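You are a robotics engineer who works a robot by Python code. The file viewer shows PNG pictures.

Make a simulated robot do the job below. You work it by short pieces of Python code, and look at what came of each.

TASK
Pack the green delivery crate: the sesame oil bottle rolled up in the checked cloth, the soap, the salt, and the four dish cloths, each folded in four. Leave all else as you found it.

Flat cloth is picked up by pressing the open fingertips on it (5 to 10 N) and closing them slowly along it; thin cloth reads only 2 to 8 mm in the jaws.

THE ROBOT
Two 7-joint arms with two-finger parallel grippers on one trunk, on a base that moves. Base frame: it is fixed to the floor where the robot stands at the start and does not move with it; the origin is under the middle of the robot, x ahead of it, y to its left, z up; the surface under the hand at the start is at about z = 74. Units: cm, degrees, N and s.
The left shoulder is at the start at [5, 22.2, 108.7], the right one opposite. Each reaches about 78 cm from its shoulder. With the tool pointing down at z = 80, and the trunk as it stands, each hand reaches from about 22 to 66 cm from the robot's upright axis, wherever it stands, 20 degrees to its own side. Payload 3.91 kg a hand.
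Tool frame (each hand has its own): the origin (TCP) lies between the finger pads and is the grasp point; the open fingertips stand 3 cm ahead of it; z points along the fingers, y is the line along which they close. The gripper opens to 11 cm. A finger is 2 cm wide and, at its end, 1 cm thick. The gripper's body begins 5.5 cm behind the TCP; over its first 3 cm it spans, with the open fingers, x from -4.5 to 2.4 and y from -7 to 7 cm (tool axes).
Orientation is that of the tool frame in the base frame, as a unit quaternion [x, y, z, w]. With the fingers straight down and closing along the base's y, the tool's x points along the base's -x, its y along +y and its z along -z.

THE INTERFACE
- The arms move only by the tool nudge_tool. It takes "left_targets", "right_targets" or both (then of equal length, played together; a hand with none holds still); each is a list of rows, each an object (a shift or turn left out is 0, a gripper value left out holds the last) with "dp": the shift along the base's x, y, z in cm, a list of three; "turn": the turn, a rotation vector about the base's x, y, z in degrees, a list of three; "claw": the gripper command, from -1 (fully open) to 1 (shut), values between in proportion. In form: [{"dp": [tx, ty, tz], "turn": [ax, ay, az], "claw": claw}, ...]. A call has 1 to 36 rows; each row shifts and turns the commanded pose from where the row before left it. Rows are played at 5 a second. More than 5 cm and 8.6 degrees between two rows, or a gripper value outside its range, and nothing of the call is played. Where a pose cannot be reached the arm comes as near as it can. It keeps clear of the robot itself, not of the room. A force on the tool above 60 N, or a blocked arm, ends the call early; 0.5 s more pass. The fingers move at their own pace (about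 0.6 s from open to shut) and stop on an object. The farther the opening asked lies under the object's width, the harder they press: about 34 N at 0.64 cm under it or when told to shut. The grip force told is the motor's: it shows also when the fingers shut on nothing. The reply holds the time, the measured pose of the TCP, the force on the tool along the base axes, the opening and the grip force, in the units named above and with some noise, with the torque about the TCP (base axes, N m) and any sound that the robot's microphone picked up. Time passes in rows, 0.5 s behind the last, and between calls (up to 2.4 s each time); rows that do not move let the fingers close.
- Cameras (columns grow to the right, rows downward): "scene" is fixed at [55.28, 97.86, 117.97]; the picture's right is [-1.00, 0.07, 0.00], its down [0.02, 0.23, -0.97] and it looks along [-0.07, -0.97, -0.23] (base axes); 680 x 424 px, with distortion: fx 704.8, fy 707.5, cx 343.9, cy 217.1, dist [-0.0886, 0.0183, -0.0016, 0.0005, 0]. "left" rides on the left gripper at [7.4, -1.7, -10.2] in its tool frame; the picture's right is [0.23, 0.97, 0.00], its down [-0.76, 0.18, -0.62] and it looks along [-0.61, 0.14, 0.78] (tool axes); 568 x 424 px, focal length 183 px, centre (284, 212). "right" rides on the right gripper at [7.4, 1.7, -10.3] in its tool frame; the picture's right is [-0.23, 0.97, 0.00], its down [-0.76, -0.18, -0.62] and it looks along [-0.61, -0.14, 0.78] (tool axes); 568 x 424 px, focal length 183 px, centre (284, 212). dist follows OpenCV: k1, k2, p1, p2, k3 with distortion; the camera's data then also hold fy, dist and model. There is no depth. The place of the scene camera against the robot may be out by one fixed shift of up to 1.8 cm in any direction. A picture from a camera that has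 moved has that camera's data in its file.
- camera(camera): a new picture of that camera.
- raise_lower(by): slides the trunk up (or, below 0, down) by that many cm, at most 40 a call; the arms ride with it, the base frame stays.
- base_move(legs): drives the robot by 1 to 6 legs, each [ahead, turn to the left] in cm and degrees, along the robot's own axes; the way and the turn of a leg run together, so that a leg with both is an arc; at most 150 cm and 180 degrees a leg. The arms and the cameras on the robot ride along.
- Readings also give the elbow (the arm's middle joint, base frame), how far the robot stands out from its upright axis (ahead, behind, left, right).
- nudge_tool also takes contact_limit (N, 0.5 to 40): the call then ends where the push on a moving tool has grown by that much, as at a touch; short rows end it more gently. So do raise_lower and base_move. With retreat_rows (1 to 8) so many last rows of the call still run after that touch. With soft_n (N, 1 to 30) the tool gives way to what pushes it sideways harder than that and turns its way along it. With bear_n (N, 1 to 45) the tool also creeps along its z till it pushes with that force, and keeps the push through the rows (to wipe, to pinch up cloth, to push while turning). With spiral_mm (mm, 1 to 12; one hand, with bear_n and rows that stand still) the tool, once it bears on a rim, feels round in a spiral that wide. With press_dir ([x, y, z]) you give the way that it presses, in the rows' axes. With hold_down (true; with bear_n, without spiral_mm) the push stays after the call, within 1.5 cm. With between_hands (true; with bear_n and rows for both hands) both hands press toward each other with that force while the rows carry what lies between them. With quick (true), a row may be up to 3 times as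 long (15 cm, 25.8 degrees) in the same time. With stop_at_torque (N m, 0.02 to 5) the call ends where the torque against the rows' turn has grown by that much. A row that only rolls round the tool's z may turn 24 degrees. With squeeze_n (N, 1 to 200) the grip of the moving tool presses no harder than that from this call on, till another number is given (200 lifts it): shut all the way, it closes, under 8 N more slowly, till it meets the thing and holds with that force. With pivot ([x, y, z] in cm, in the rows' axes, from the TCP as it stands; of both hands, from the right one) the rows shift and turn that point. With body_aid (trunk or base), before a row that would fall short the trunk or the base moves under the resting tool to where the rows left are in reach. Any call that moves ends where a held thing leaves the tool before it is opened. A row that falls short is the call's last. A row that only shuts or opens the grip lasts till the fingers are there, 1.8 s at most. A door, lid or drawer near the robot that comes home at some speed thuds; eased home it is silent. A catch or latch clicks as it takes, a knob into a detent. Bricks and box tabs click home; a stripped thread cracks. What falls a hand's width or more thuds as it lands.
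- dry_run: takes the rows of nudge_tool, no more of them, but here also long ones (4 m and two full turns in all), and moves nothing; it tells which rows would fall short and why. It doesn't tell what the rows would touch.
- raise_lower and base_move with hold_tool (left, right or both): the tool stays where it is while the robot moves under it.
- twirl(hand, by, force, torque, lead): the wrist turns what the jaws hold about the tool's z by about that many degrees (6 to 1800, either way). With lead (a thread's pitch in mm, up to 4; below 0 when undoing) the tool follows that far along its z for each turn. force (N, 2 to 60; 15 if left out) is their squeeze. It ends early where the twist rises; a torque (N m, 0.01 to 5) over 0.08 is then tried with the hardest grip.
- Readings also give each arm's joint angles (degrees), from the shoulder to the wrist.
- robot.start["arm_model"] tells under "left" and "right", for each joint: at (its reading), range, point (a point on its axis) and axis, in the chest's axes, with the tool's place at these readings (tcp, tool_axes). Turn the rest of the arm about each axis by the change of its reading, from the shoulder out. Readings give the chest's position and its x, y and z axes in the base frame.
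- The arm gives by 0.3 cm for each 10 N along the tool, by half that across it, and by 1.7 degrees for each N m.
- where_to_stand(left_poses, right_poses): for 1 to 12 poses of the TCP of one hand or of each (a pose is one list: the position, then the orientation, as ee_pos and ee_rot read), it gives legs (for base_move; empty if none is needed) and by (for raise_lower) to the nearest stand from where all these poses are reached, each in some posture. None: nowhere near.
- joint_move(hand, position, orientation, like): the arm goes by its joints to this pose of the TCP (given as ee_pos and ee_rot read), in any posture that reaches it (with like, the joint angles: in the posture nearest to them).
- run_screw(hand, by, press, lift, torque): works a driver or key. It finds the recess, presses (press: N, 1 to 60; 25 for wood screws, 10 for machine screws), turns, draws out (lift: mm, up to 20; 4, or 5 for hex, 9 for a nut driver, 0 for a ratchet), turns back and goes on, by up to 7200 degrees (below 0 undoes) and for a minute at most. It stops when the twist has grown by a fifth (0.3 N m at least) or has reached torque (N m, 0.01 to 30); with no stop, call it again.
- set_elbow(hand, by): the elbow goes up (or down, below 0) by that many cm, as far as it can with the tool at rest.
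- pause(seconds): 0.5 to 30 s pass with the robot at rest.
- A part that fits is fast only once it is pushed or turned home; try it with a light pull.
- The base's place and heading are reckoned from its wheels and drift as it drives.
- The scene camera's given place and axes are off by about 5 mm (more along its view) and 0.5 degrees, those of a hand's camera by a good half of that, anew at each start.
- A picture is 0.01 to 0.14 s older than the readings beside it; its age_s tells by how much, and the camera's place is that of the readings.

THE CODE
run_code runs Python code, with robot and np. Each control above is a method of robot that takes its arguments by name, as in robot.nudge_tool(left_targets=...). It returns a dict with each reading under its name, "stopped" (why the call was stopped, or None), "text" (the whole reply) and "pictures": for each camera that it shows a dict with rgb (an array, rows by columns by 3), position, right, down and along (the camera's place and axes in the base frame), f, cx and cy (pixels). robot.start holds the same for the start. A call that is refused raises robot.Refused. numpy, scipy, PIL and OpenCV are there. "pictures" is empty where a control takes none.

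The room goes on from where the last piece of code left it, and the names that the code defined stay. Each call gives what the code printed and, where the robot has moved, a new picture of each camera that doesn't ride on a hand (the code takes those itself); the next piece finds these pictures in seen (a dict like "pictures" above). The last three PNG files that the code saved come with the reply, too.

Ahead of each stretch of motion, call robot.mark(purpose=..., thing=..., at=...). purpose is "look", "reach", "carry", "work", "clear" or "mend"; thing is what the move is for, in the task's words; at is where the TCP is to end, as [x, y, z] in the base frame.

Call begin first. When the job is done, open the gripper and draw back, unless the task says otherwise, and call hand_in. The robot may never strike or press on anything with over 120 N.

Request:
begin()

```text
The code runs in /workdir/runs/start0.
time_s: 0.0
left_ee_pos: [36.48, 17.2, 103.24]
left_ee_rot: [0.0, 1.0, -0.001, 0.001]
left_contact_force: [0.0, 0.0, 0.0]
left_moment: [0.0, 0.0, 0.0]
left_grip_width: 11.02
left_finger_force: 0.2
left_joint angles: [107.7, 47.9, -83.3, 115.6, -70.4, 102.3, -109.5]
left_elbow: [25.3, 43.0, 115.4]
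right_ee_pos: [50.94, -21.45, 103.3]
right_ee_rot: [0.0, 1.0, -0.001, 0.0]
right_contact_force: [0.0, 0.0, 0.0]
right_moment: [0.0, 0.0, 0.0]
right_grip_width: 11.02
right_finger_force: 0.1
right_joint angles: [112.7, 37.1, -100.0, 78.3, -73.1, 97.5, -139.2]
right_elbow: [28.1, -38.6, 118.0]
trunk travel left (down, up): [-32.9, 15.4]
robot x, y, heading: [0.04, 0.3, -0.0]
stands out: [56.0, 29.0, 49.0, 45.0]
chest position: [0.0, -0.0, 108.68]
chest axes: [[1.0, 0.0, 0.0], [0.0, 1.0, 0.0], [0.0, 0.0, 1.0]]
at 0 s; pictures: scene
```

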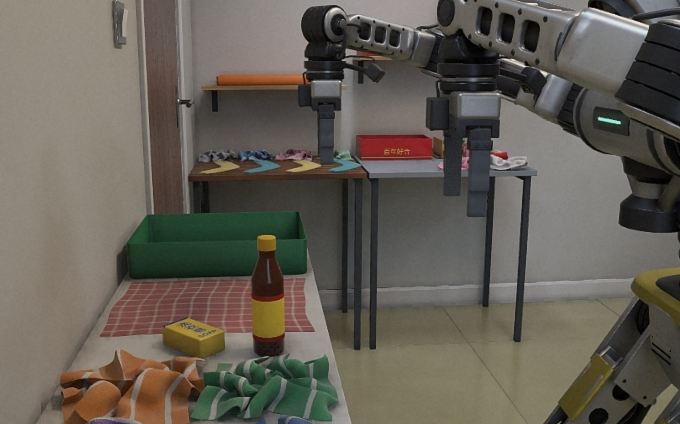

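```python
from PIL import Image
import cv2
print(robot.start.keys())
print(robot.start['arm_model'])
def save(p,name,scale=1):
    im=Image.fromarray(p['rgb'].astype(np.uint8))
    if scale!=1: im=im.resize((int(im.width*scale),int(im.height*scale)),Image.LANCZOS)
    im.save(name)
P={}
for c in ['scene','left','right']:
    r=robot.camera(camera=c)
    p=r['pictures'][c]; P[c]=p
    print({k:v for k,v in p.items() if k!='rgb'})
    save(p,c+'.png',2)
print(r['text'])
```

```text
dict_keys(['stopped', 'text', 'time_s', 'left_ee_pos', 'left_ee_rot', 'left_contact_force', 'left_moment', 'left_grip_width', 'left_finger_force', 'left_joint angles', 'left_elbow', 'right_ee_pos', 'right_ee_rot', 'right_contact_force', 'right_moment', 'right_grip_width', 'right_finger_force', 'right_joint angles', 'right_elbow', 'trunk travel left (down, up)', 'robot x, y, heading', 'stands out', 'chest position', 'chest axes', 'pictures', 'arm_model'])
{'left': {'at': [107.66, 47.92, -83.26, 115.56, -70.4, 102.3, -109.48], 'range': [[-66.0, 170.0], [-23.0, 147.0], [-147.0, 147.0], [2.0, 144.0], [-164.0, 164.0], [-115.0, 115.0], [-172.0, 172.0]], 'point': [[5.0, 15.78, 0.0], [5.0, 22.22, 0.0], [10.7, 28.85, 1.82], [25.34, 42.98, 6.72], [30.07, 35.26, 9.36], [36.45, 17.23, 13.57], [36.46, 17.22, 8.07]], 'axis': [[0.0, -1.0, 0.0], [-0.3034, 0.0, 0.9529], [-0.6386, -0.7422, -0.2033], [0.3843, -0.0786, -0.9199], [-0.326, 0.9206, -0.2149], [0.9426, 0.3339, 0.0006], [-0.0012, 0.0016, 1.0]], 'slides': [False, False, False, False, False, False, False], 'tcp': [36.48, 17.2, -5.43], 'tool_axes': [[-1.0, -0.0005, -0.0012], [-0.0005, 1.0, -0.0016], [0.0012, -0.0016, -1.0]]}, 'right': {'at': [112.74, 37.06, -100.03, 78.33, -73.12, 97.5, -139.23], 'range': [[-66.0, 170.0], [-23.0, 147.0], [-147.0, 147.0], [2.0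, 144.0], [-164.0, 164.0], [-115.0, 115.0], [-172.0, 172.0]], 'point': [[5.0, -15.78, 0.0], [5.0, -22.22, 0.0], [11.57, -27.6, 2.75], [28.13, -38.59, 9.32], [36.24, -34.12, 11.09], [50.95, -21.43, 13.63], [50.95, -21.44, 8.13]], 'axis': [[0.0, -1.0, 0.0], [0.3865, 0.0, -0.9223], [0.736, -0.6026, 0.3085], [-0.2838, 0.1391, 0.9488], [0.7508, 0.6477, 0.1296], [-0.6532, 0.7572, -0.0003], [-0.0005, -0.0009, -1.0]], 'slides': [False, False, False, False, False, False, False], 'tcp': [50.94, -21.45, -5.37], 'tool_axes': [[-1.0, -0.0003, 0.0005], [-0.0003, 1.0, -0.0009], [-0.0005, -0.0009, -1.0]]}}
{'position': array([ 55.28,  97.86, 117.97]), 'right': array([-0.9973,  0.0737,  0.    ]), 'down': array([ 0.0168,  0.2268, -0.9738]), 'along': array([-0.0718, -0.9712, -0.2274]), 'f': 704.8, 'cx': 343.9, 'cy': 217.1, 'fy': 707.5, 'dist': array([-0.0886,  0.0183, -0.0016,  0.0005,  0.    ]), 'model': 'radial', 'age_s': 0.026}
{'position': array([ 29.17,  15.58, 113.57]), 'right': array([-0.2289,  0.9734, -0.0014]), 'down': array([0.7606, 0.1798, 0.6238]), 'along': array([ 0.6076,  0.1418, -0.7815]), 'f': 182.7, 'cx': 284.0, 'cy': 212.0, 'age_s': 0.033}
{'position': array([ 43.59, -19.73, 113.63]), 'right': array([ 2.260e-01,  9.741e-01, -6.000e-04]), 'down': array([ 0.7623, -0.1764,  0.6228]), 'along': array([ 0.6065, -0.1411, -0.7825]), 'f': 182.7, 'cx': 284.0, 'cy': 212.0, 'age_s': 0.019}
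taken
at 0 s; pictures: scene.png, left.png, right.png
```

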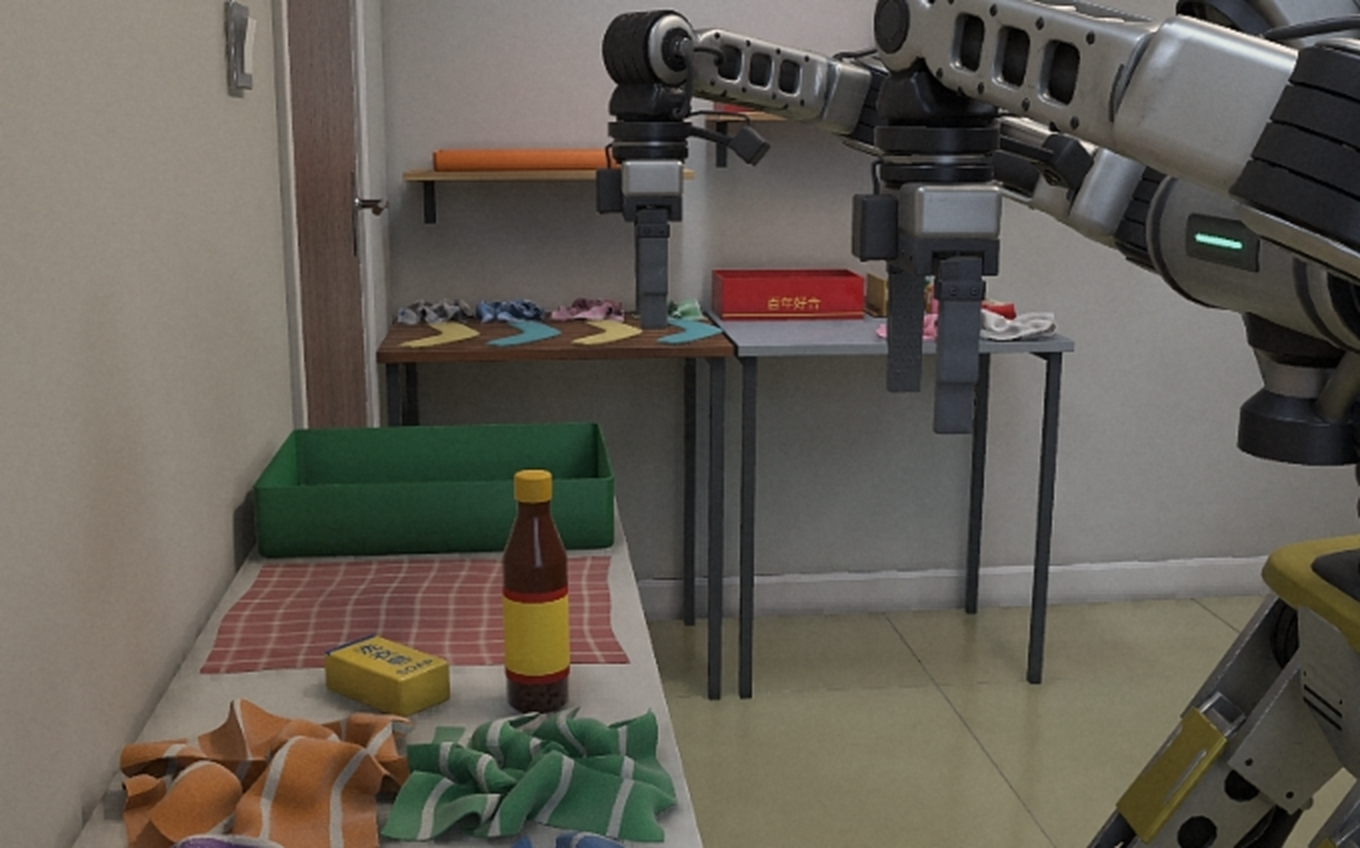

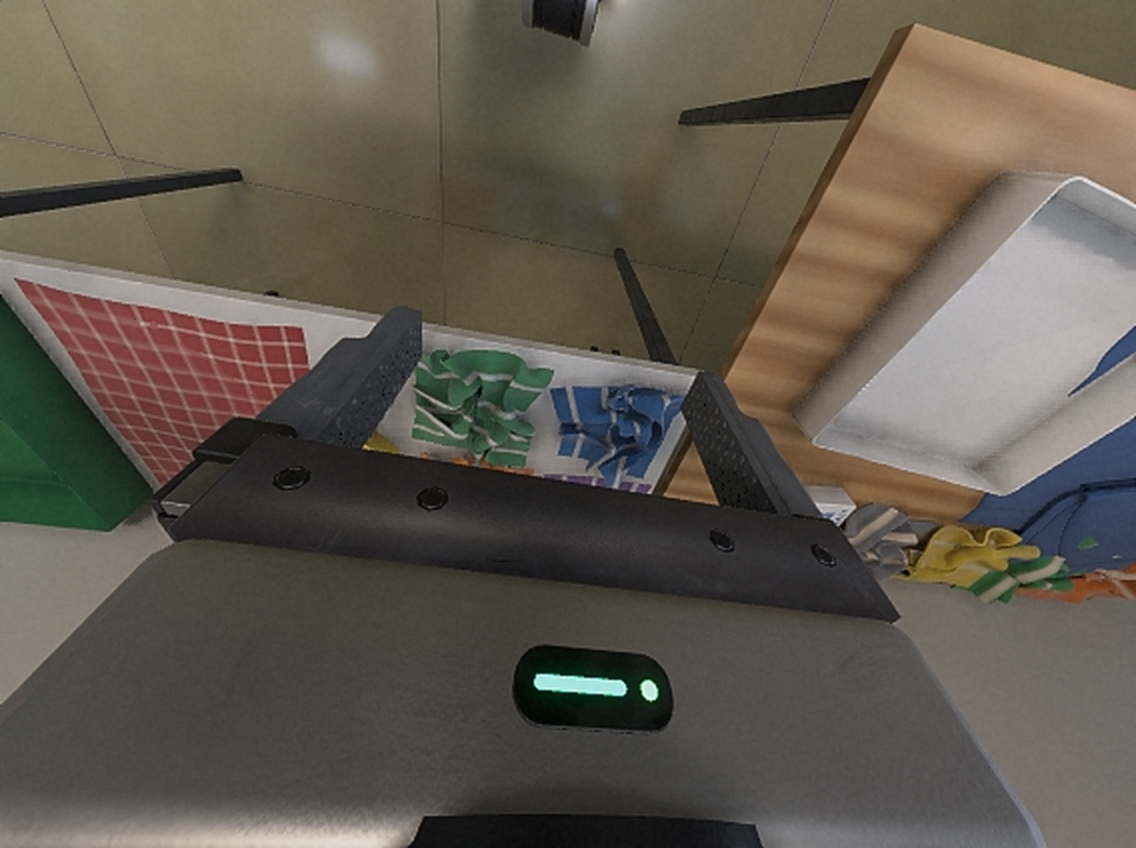

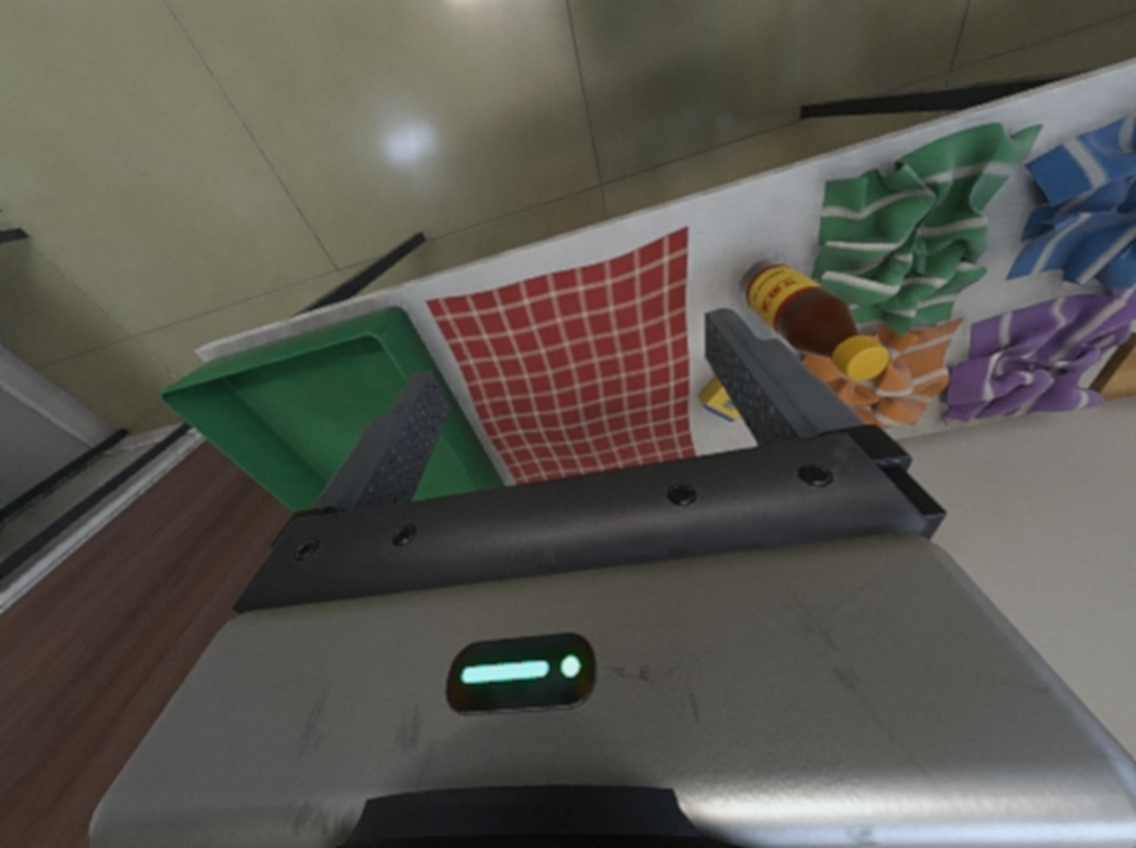

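```python
from scipy.spatial.transform import Rotation as R
from PIL import ImageDraw
def proj(p,X):
    X=np.asarray(X,float); d=X-p['position']
    z=d@p['along']; x=(d@p['right'])/z; y=(d@p['down'])/z
    if 'dist' in p:
        k1,k2,p1,p2,k3=p['dist']; r2=x*x+y*y
        s=1+k1*r2+k2*r2*r2+k3*r2**3
        x,y=x*s+2*p1*x*y+p2*(r2+2*x*x), y*s+p1*(r2+2*y*y)+2*p2*x*y
    u=p['cx']+p['f']*x; v=p['cy']+p.get('fy',p['f'])*y
    u=np.where(z>0,u,-1e4); v=np.where(z>0,v,-1e4)
    return np.stack([u,v],-1)
def ray(p,u,v):
    if 'dist' in p:
        K=np.array([[p['f'],0,p['cx']],[0,p['fy'],p['cy']],[0,0,1]])
        x,y=cv2.undistortPoints(np.array([[[u,v]]],float),K,np.array(p['dist']))[0,0]
    else:
        x=(u-p['cx'])/p['f']; y=(v-p['cy'])/p['f']
    d=p['along']+x*p['right']+y*p['down']
    return d/np.linalg.norm(d)
def hit(p,u,v,z=74):
    d=ray(p,u,v); return p['position']+d*(z-p['position'][2])/d[2]
def tri(obs):
    A=np.zeros((3,3));b=np.zeros(3)
    for p,u,v in obs:
        d=ray(p,u,v); M=np.eye(3)-np.outer(d,d); A+=M; b+=M@p['position']
    X=np.linalg.solve(A,b)
    return X,[np.round(proj(p,X)-[u,v],1) for p,u,v in obs]
def ortho(p,xr,yr,z=74,s=10,grid=5,name=None):
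    # image: up = +x, left = +y
    xs=np.arange(xr[1],xr[0],-1/s); ys=np.arange(yr[1],yr[0],-1/s)
    Y,X=np.meshgrid(ys,xs)
    uv=proj(p,np.stack([X,Y,np.full_like(X,z)],-1)).astype(np.float32)
    im=cv2.remap(p['rgb'].astype(np.uint8),uv[...,0],uv[...,1],cv2.INTER_CUBIC)
    im=Image.fromarray(im); d=ImageDraw.Draw(im,'RGBA')
    if grid:
        for x in range(int(np.ceil(xr[0]/grid)*grid),int(xr[1])+1,grid):
            d.line([(0,(xr[1]-x)*s),(im.width,(xr[1]-x)*s)],fill=(255,255,255,110 if x%10==0 else 50)); d.text((2,(xr[1]-x)*s),str(x),fill=(255,255,0,255))
        for y in range(int(np.ceil(yr[0]/grid)*grid),int(yr[1])+1,grid):
            d.line([((yr[1]-y)*s,0),((yr[1]-y)*s,im.height)],fill=(255,255,255,110 if y%10==0 else 50)); d.text(((yr[1]-y)*s+2,2),str(y),fill=(255,255,0,255))
    if name: im.save(name)
    return im
ortho(P['scene'],(30,90),(-80,40),name='a.png',s=11)
ortho(P['left'],(10,100),(-60,110),name='b.png',s=8)
ortho(P['right'],(30,90),(-80,60),name='c.png',s=10)
```

```text
at 0 s; pictures: a.png, b.png, c.png
```

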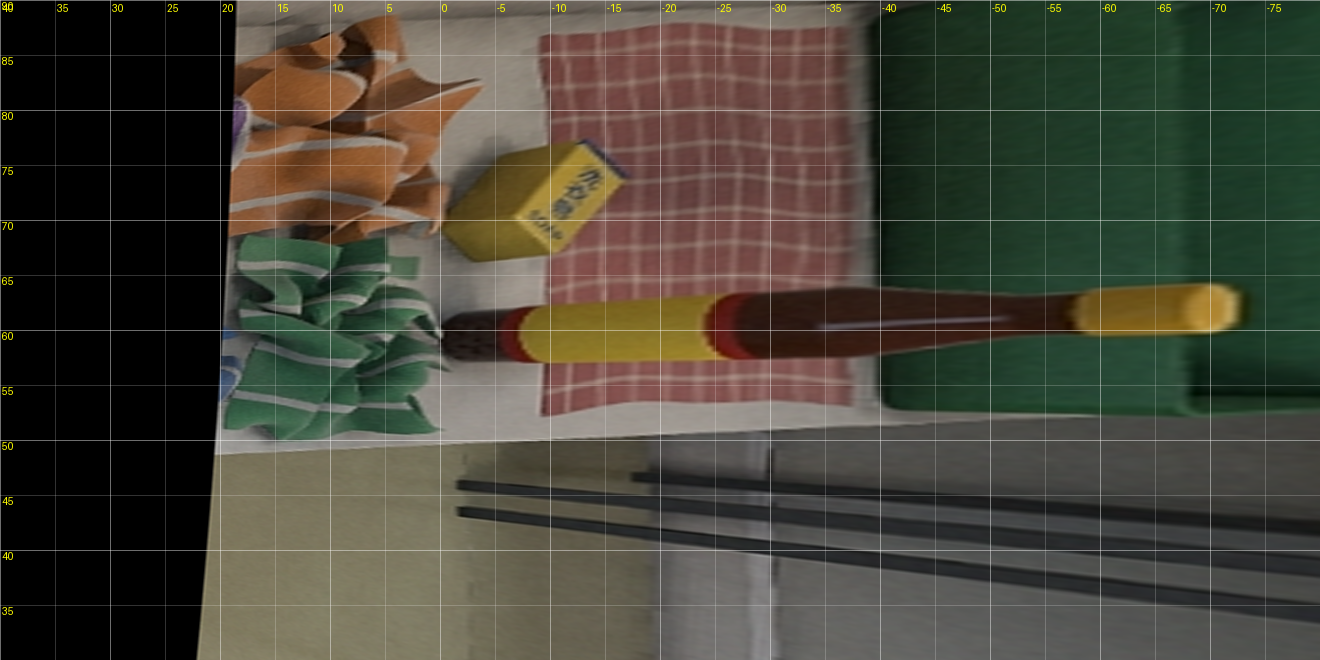

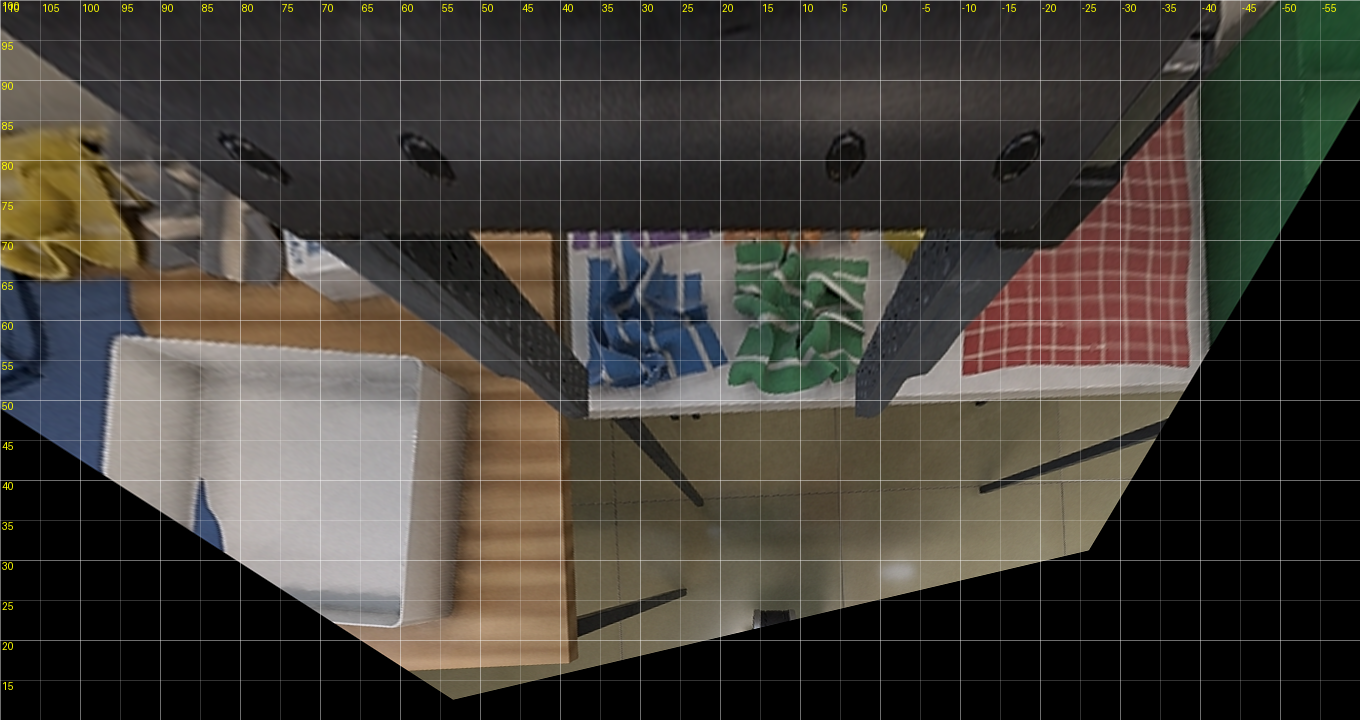

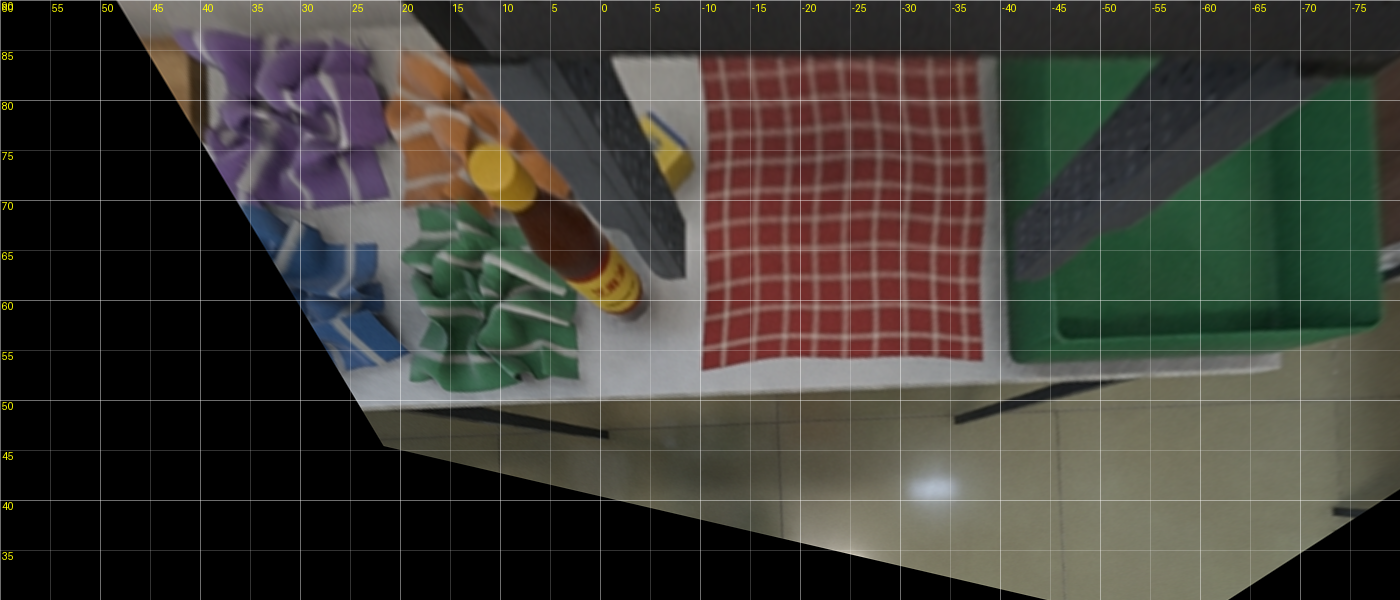

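```python
def crop(p,box,name,s=4):
    im=Image.fromarray(p['rgb'].astype(np.uint8)).crop(box)
    im=im.resize((im.width*s,im.height*s),Image.BICUBIC); im.save(name); return im
def avg(c,n=6):
    ps=[robot.camera(camera=c)['pictures'][c] for _ in range(n)]
    p=dict(ps[-1]); p['rgb']=np.mean([q['rgb'].astype(float) for q in ps],0).round().astype(np.uint8); return p
for c in P: P[c]=avg(c)
P0=dict(P)
crop(P['left'],(368,170,568,320),'a.png',7)
crop(P['scene'],(180,110,560,200),'b.png',4)
crop(P['scene'],(30,200,370,424),'c.png',4)
print(robot.camera(camera='left')['text'])
```

```text
taken
at 0 s; pictures: a.png, b.png, c.png
```

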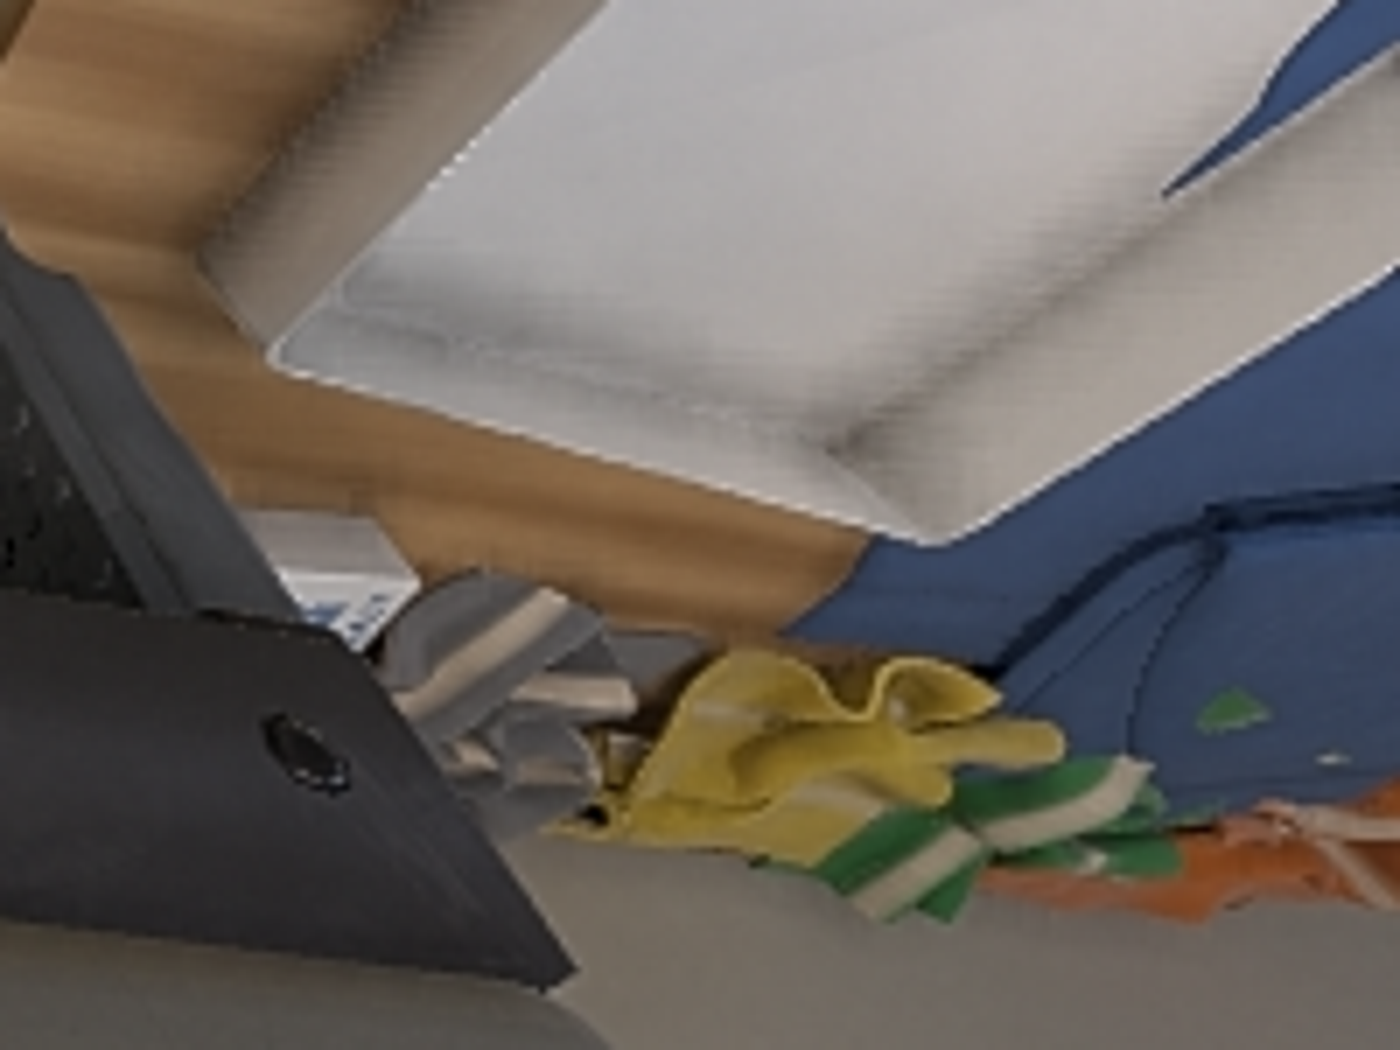

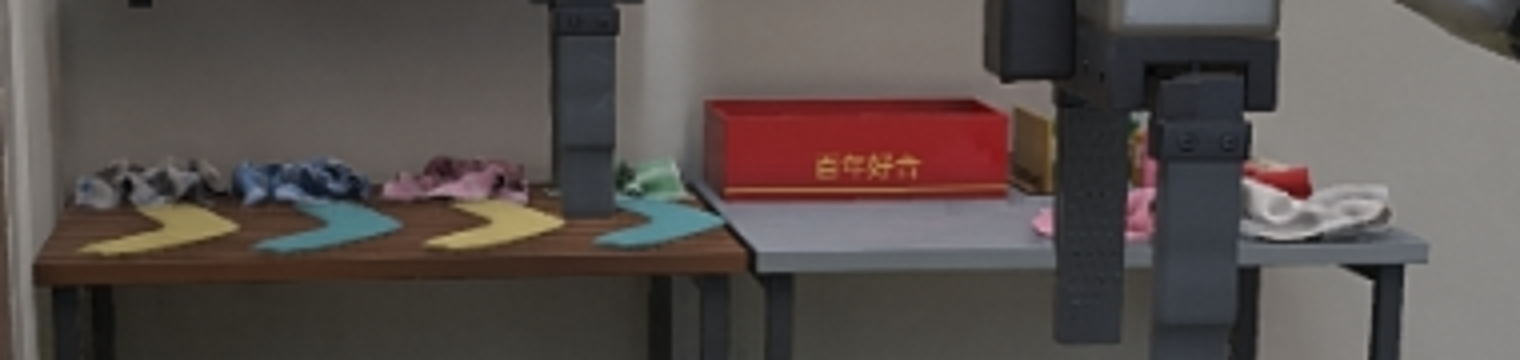

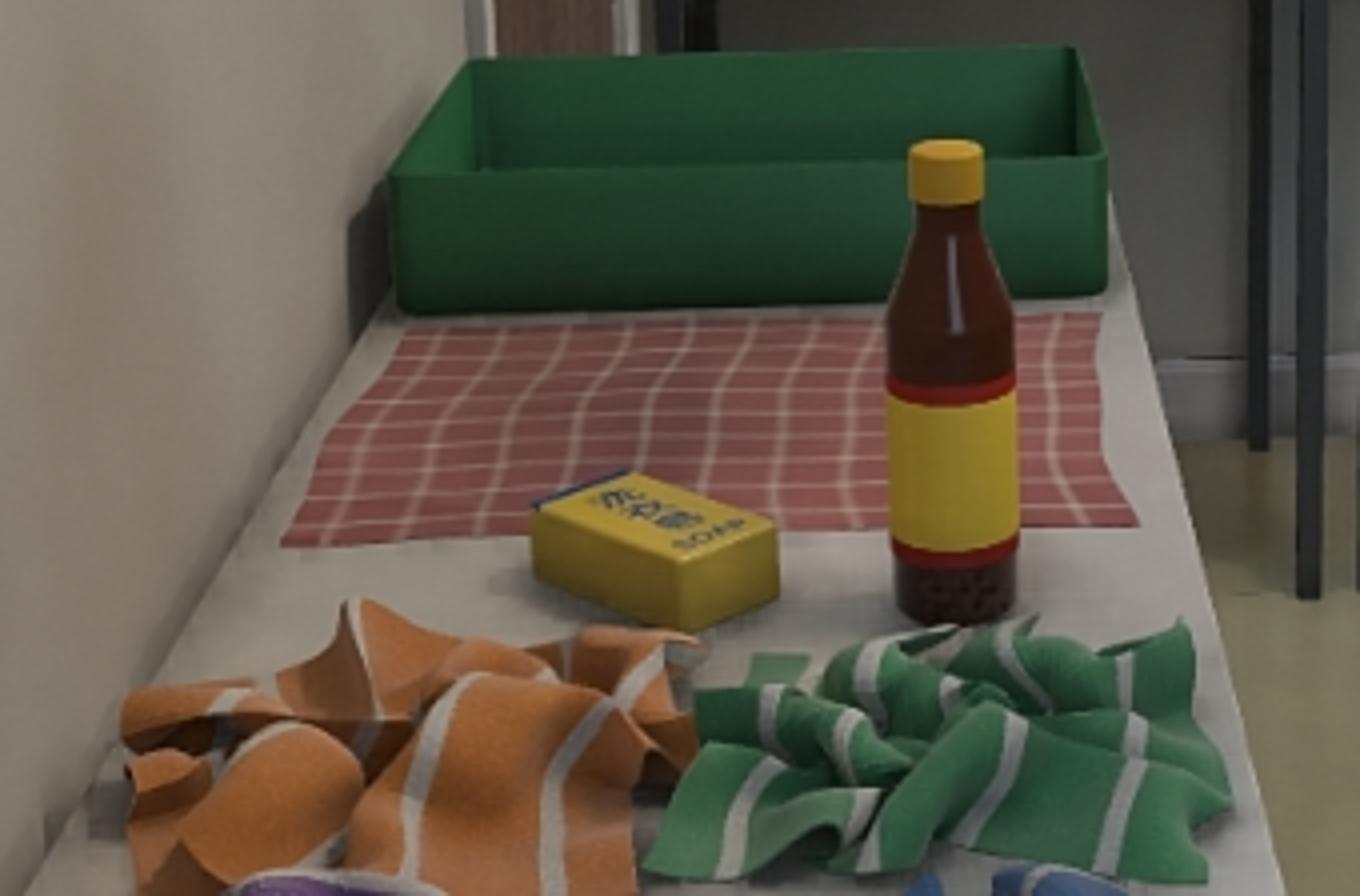

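```python
S=P0['scene'];L=P0['left'];Rr=P0['right']
def hity(p,u,v,y):
    d=ray(p,u,v); return p['position']+d*(y-p['position'][1])/d[1]
for uv in [(632,285),(620,215),(596,355),(560,405),(545,422),(575,150)]:
    print(uv,hity(S,*uv,0).round(1),hity(S,*uv,10).round(1))
print('wheel',hit(L,280,22,0),hit(L,280,22,7),hit(L,262,12,7),hit(L,297,20,7))
print('legs',hit(L,120,88,0),hit(L,310,125,0),hit(L,340,59,0),hit(Rr,211,118,0),hit(Rr,401,55,0))
# cloth corners
print('cloth near-left',tri([(S,30+1139/4,200+527/4),(Rr,688/2,227/2),(L,302/2,327/2)]))
print('cloth near-right',tri([(S,30+1101/4,200+313/4),(Rr,426/2,300/2),(L,14/2,279/2)]))
print('cap top',tri([(S,30+947/4,200+146/4),(Rr,867/2,362/2)]))
print('crate far top near',tri([(S,30+1073/4,200+46/4),(Rr,163/2,392/2)]))
crop(Rr,(60,90,400,270),'a.png',4)
crop(Rr,(340,20,568,230),'b.png',5)
crop(L,(180,150,380,260),'c.png',7)
```

```text
(632, 285) [ 3.7  0.  83.6] [ 9.  10.  87.1]
(620, 215) [ 6.7  0.  94.6] [11.7 10.  97. ]
(596, 355) [ 8.4  0.  72.2] [13.2 10.  76.9]
(560, 405) [13.6  0.  63.9] [17.9 10.  69.4]
(545, 422) [15.9  0.  61. ] [19.9 10.  66.8]
(575, 150) [ 14.5   0.  104.4] [ 18.7  10.  105.8]
wheel [15.00512072 10.29966649  0.        ] [15.87818715 10.6251251   7.        ] [14.79821578  3.04384147  7.        ] [13.74574438 17.21952004  7.        ]
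legs [ 5.71794469e+01 -6.50008688e+01 -1.42108547e-14] [51.57715645 36.07849037  0.        ] [20.50489426 40.7950627   0.        ] [ 5.63670907e+01 -6.50250935e+01  1.42108547e-14] [51.87986269 34.95183769  0.        ]
cloth near-left (array([52.75452106, -9.96151702, 73.93963201]), [array([-4. , -1.9]), array([ 0.2, -2.4]), array([ 0.6, -1.4])])
cloth near-right (array([ 53.66174133, -37.86499218,  74.16001752]), [array([-3. , -2.1]), array([ 0. , -1.3]), array([ 0.9, -2.1])])
cap top (array([59.47096506, -2.97879509, 91.80509477]), [array([-1.7, -1.1]), array([-0. , -2.3])])
crate far top near (array([ 54.37788814, -65.98628866,  81.33439404]), [array([-1.3, -0.7]), array([-0.5, -1.8])])
at 0 s; pictures: a.png, b.png, c.png
```

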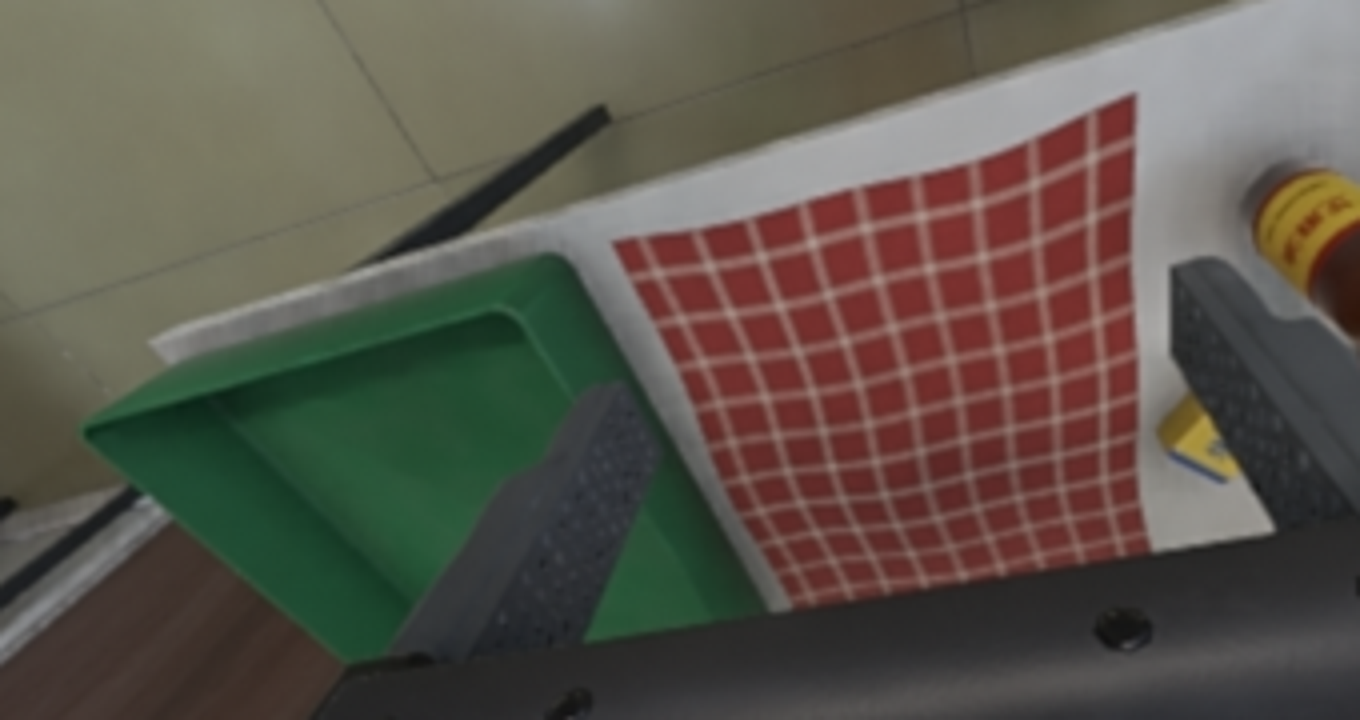

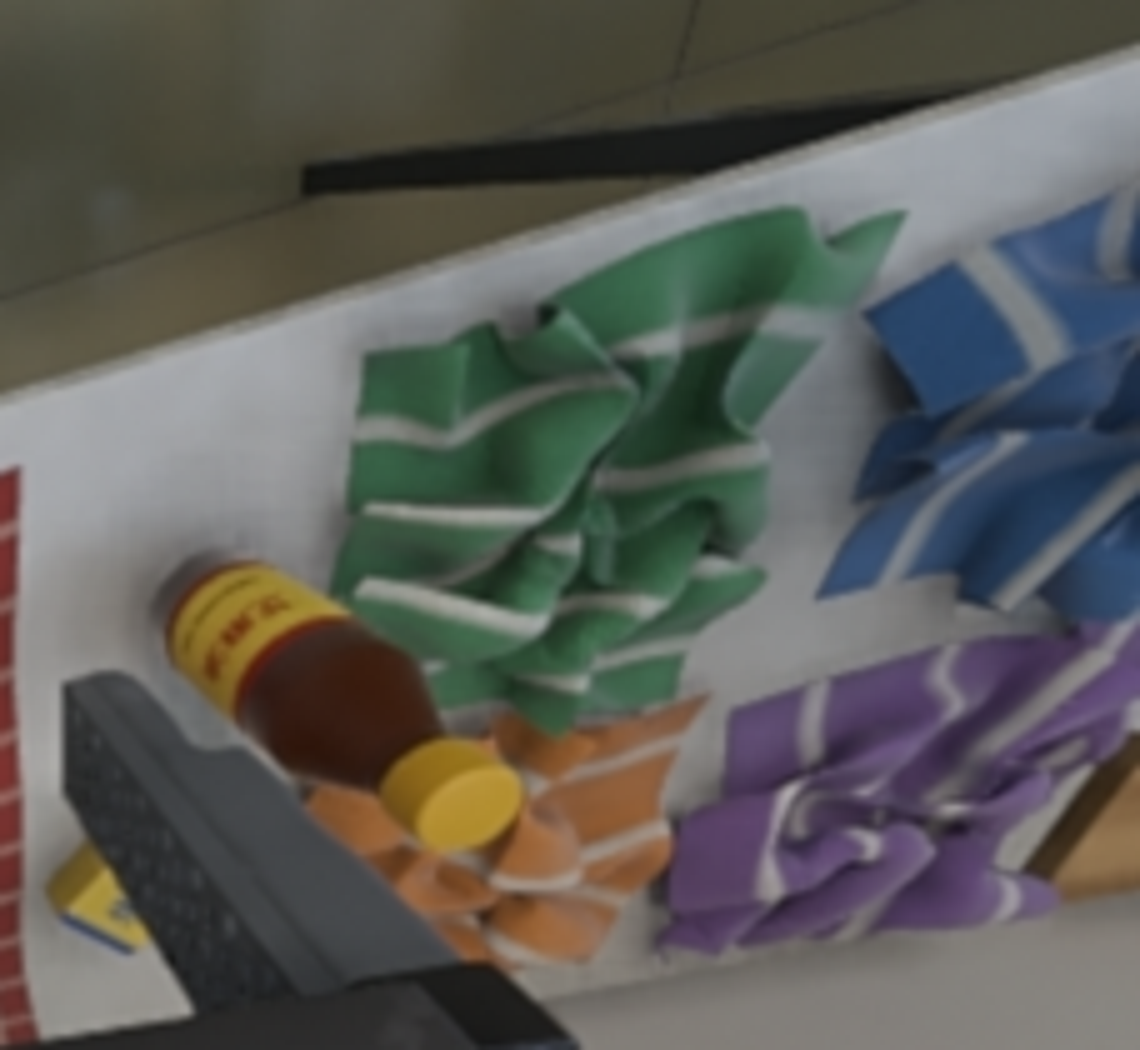

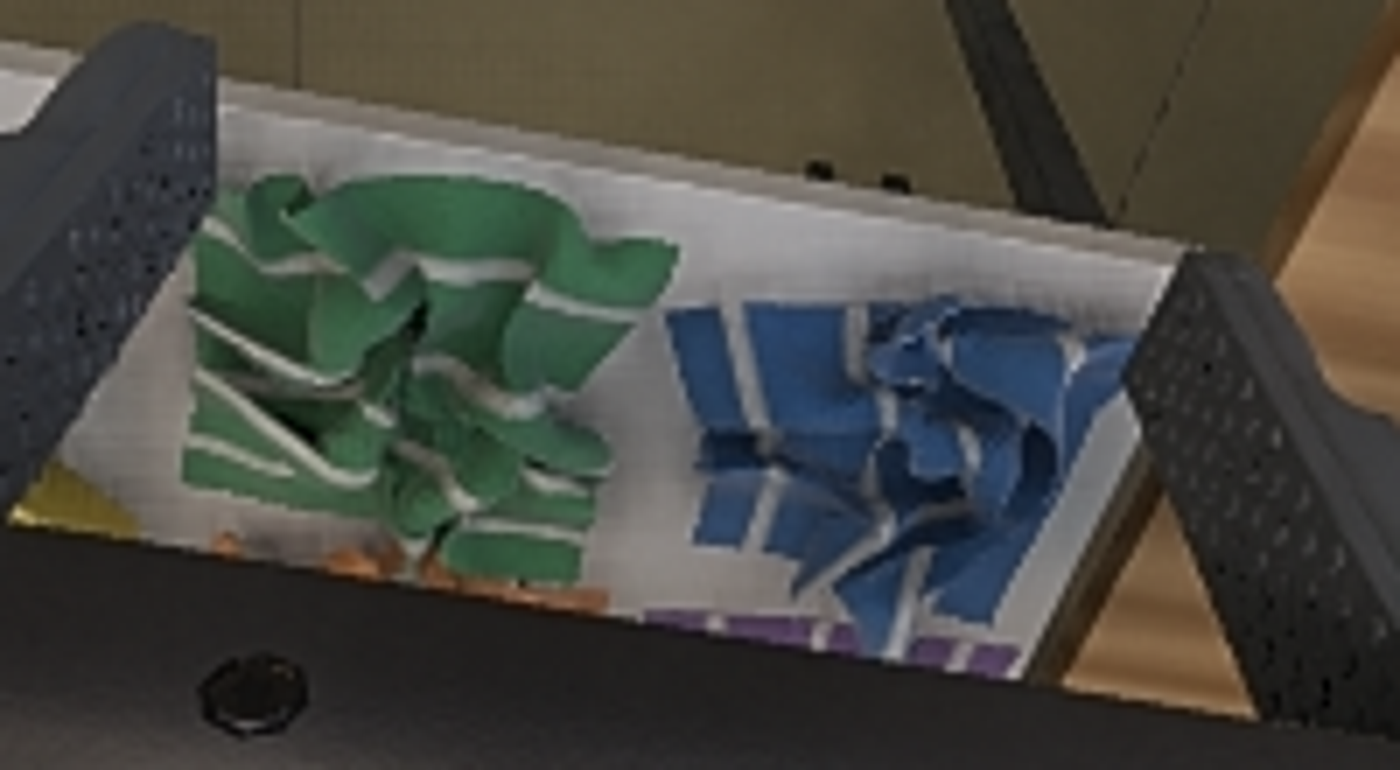

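```python
AM=robot.start['arm_model']
def fk(hand,q,chest=(0,0,108.68),cax=np.eye(3)):
    m=AM[hand]; Rm=np.eye(3); t=np.zeros(3); pts=[];axs=[]
    for i in range(7):
        a=np.array(m['axis'][i]); p=np.array(m['point'][i])
        pts.append(Rm@p+t); axs.append(Rm@a)
        Ri=R.from_rotvec(a/np.linalg.norm(a)*np.radians(q[i]-m['at'][i])).as_matrix()
        t=t+Rm@(p-Ri@p); Rm=Rm@Ri
    tcp=Rm@np.array(m['tcp'])+t; T=Rm@np.array(m['tool_axes']).T
    C=np.array(cax).T
    return C@tcp+chest, C@T, np.array(pts)@C.T+chest, np.array(axs)@C.T
for h in ['left','right']:
    tcp,T,pts,axs=fk(h,AM[h]['at']); print(np.linalg.norm(pts[3]-pts[1]),np.linalg.norm(pts[5]-pts[3]),np.linalg.norm(tcp-pts[5]))
def overlay(p,pts,box,name,s=6):
    im=Image.fromarray(p['rgb'].astype(np.uint8)).crop(box); im=im.resize((im.width*s,im.height*s),Image.BICUBIC)
    d=ImageDraw.Draw(im)
    for X in pts:
        u,v=proj(p,X); u=(u+.5-box[0])*s; v=(v+.5-box[1])*s
        d.ellipse([u-3,v-3,u+3,v+3],outline=(255,0,0))
    im.save(name)
def tips(pos,rot,w):
    M=R.from_quat(rot).as_matrix()
    return [np.array(pos)+M@np.array([sx,sy*(w/2+t),3]) for sx in(-1,1) for sy in(-1,1) for t in (0,1)]
st=robot.start
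pts=tips(st['left_ee_pos'],st['left_ee_rot'],11)+tips(st['right_ee_pos'],st['right_ee_rot'],11)
overlay(S,pts,(290,50,530,230),'a.png',6)
overlay(L,pts[:8],(150,130,420,280),'b.png',5)
overlay(Rr,pts[8:],(150,130,420,280),'c.png',5)
```

```text
29.83038048701357 28.868964304248944 19.000047368362008
29.830122359789275 28.875493069383253 19.00001315789018
at 0 s; pictures: a.png, b.png, c.png
```

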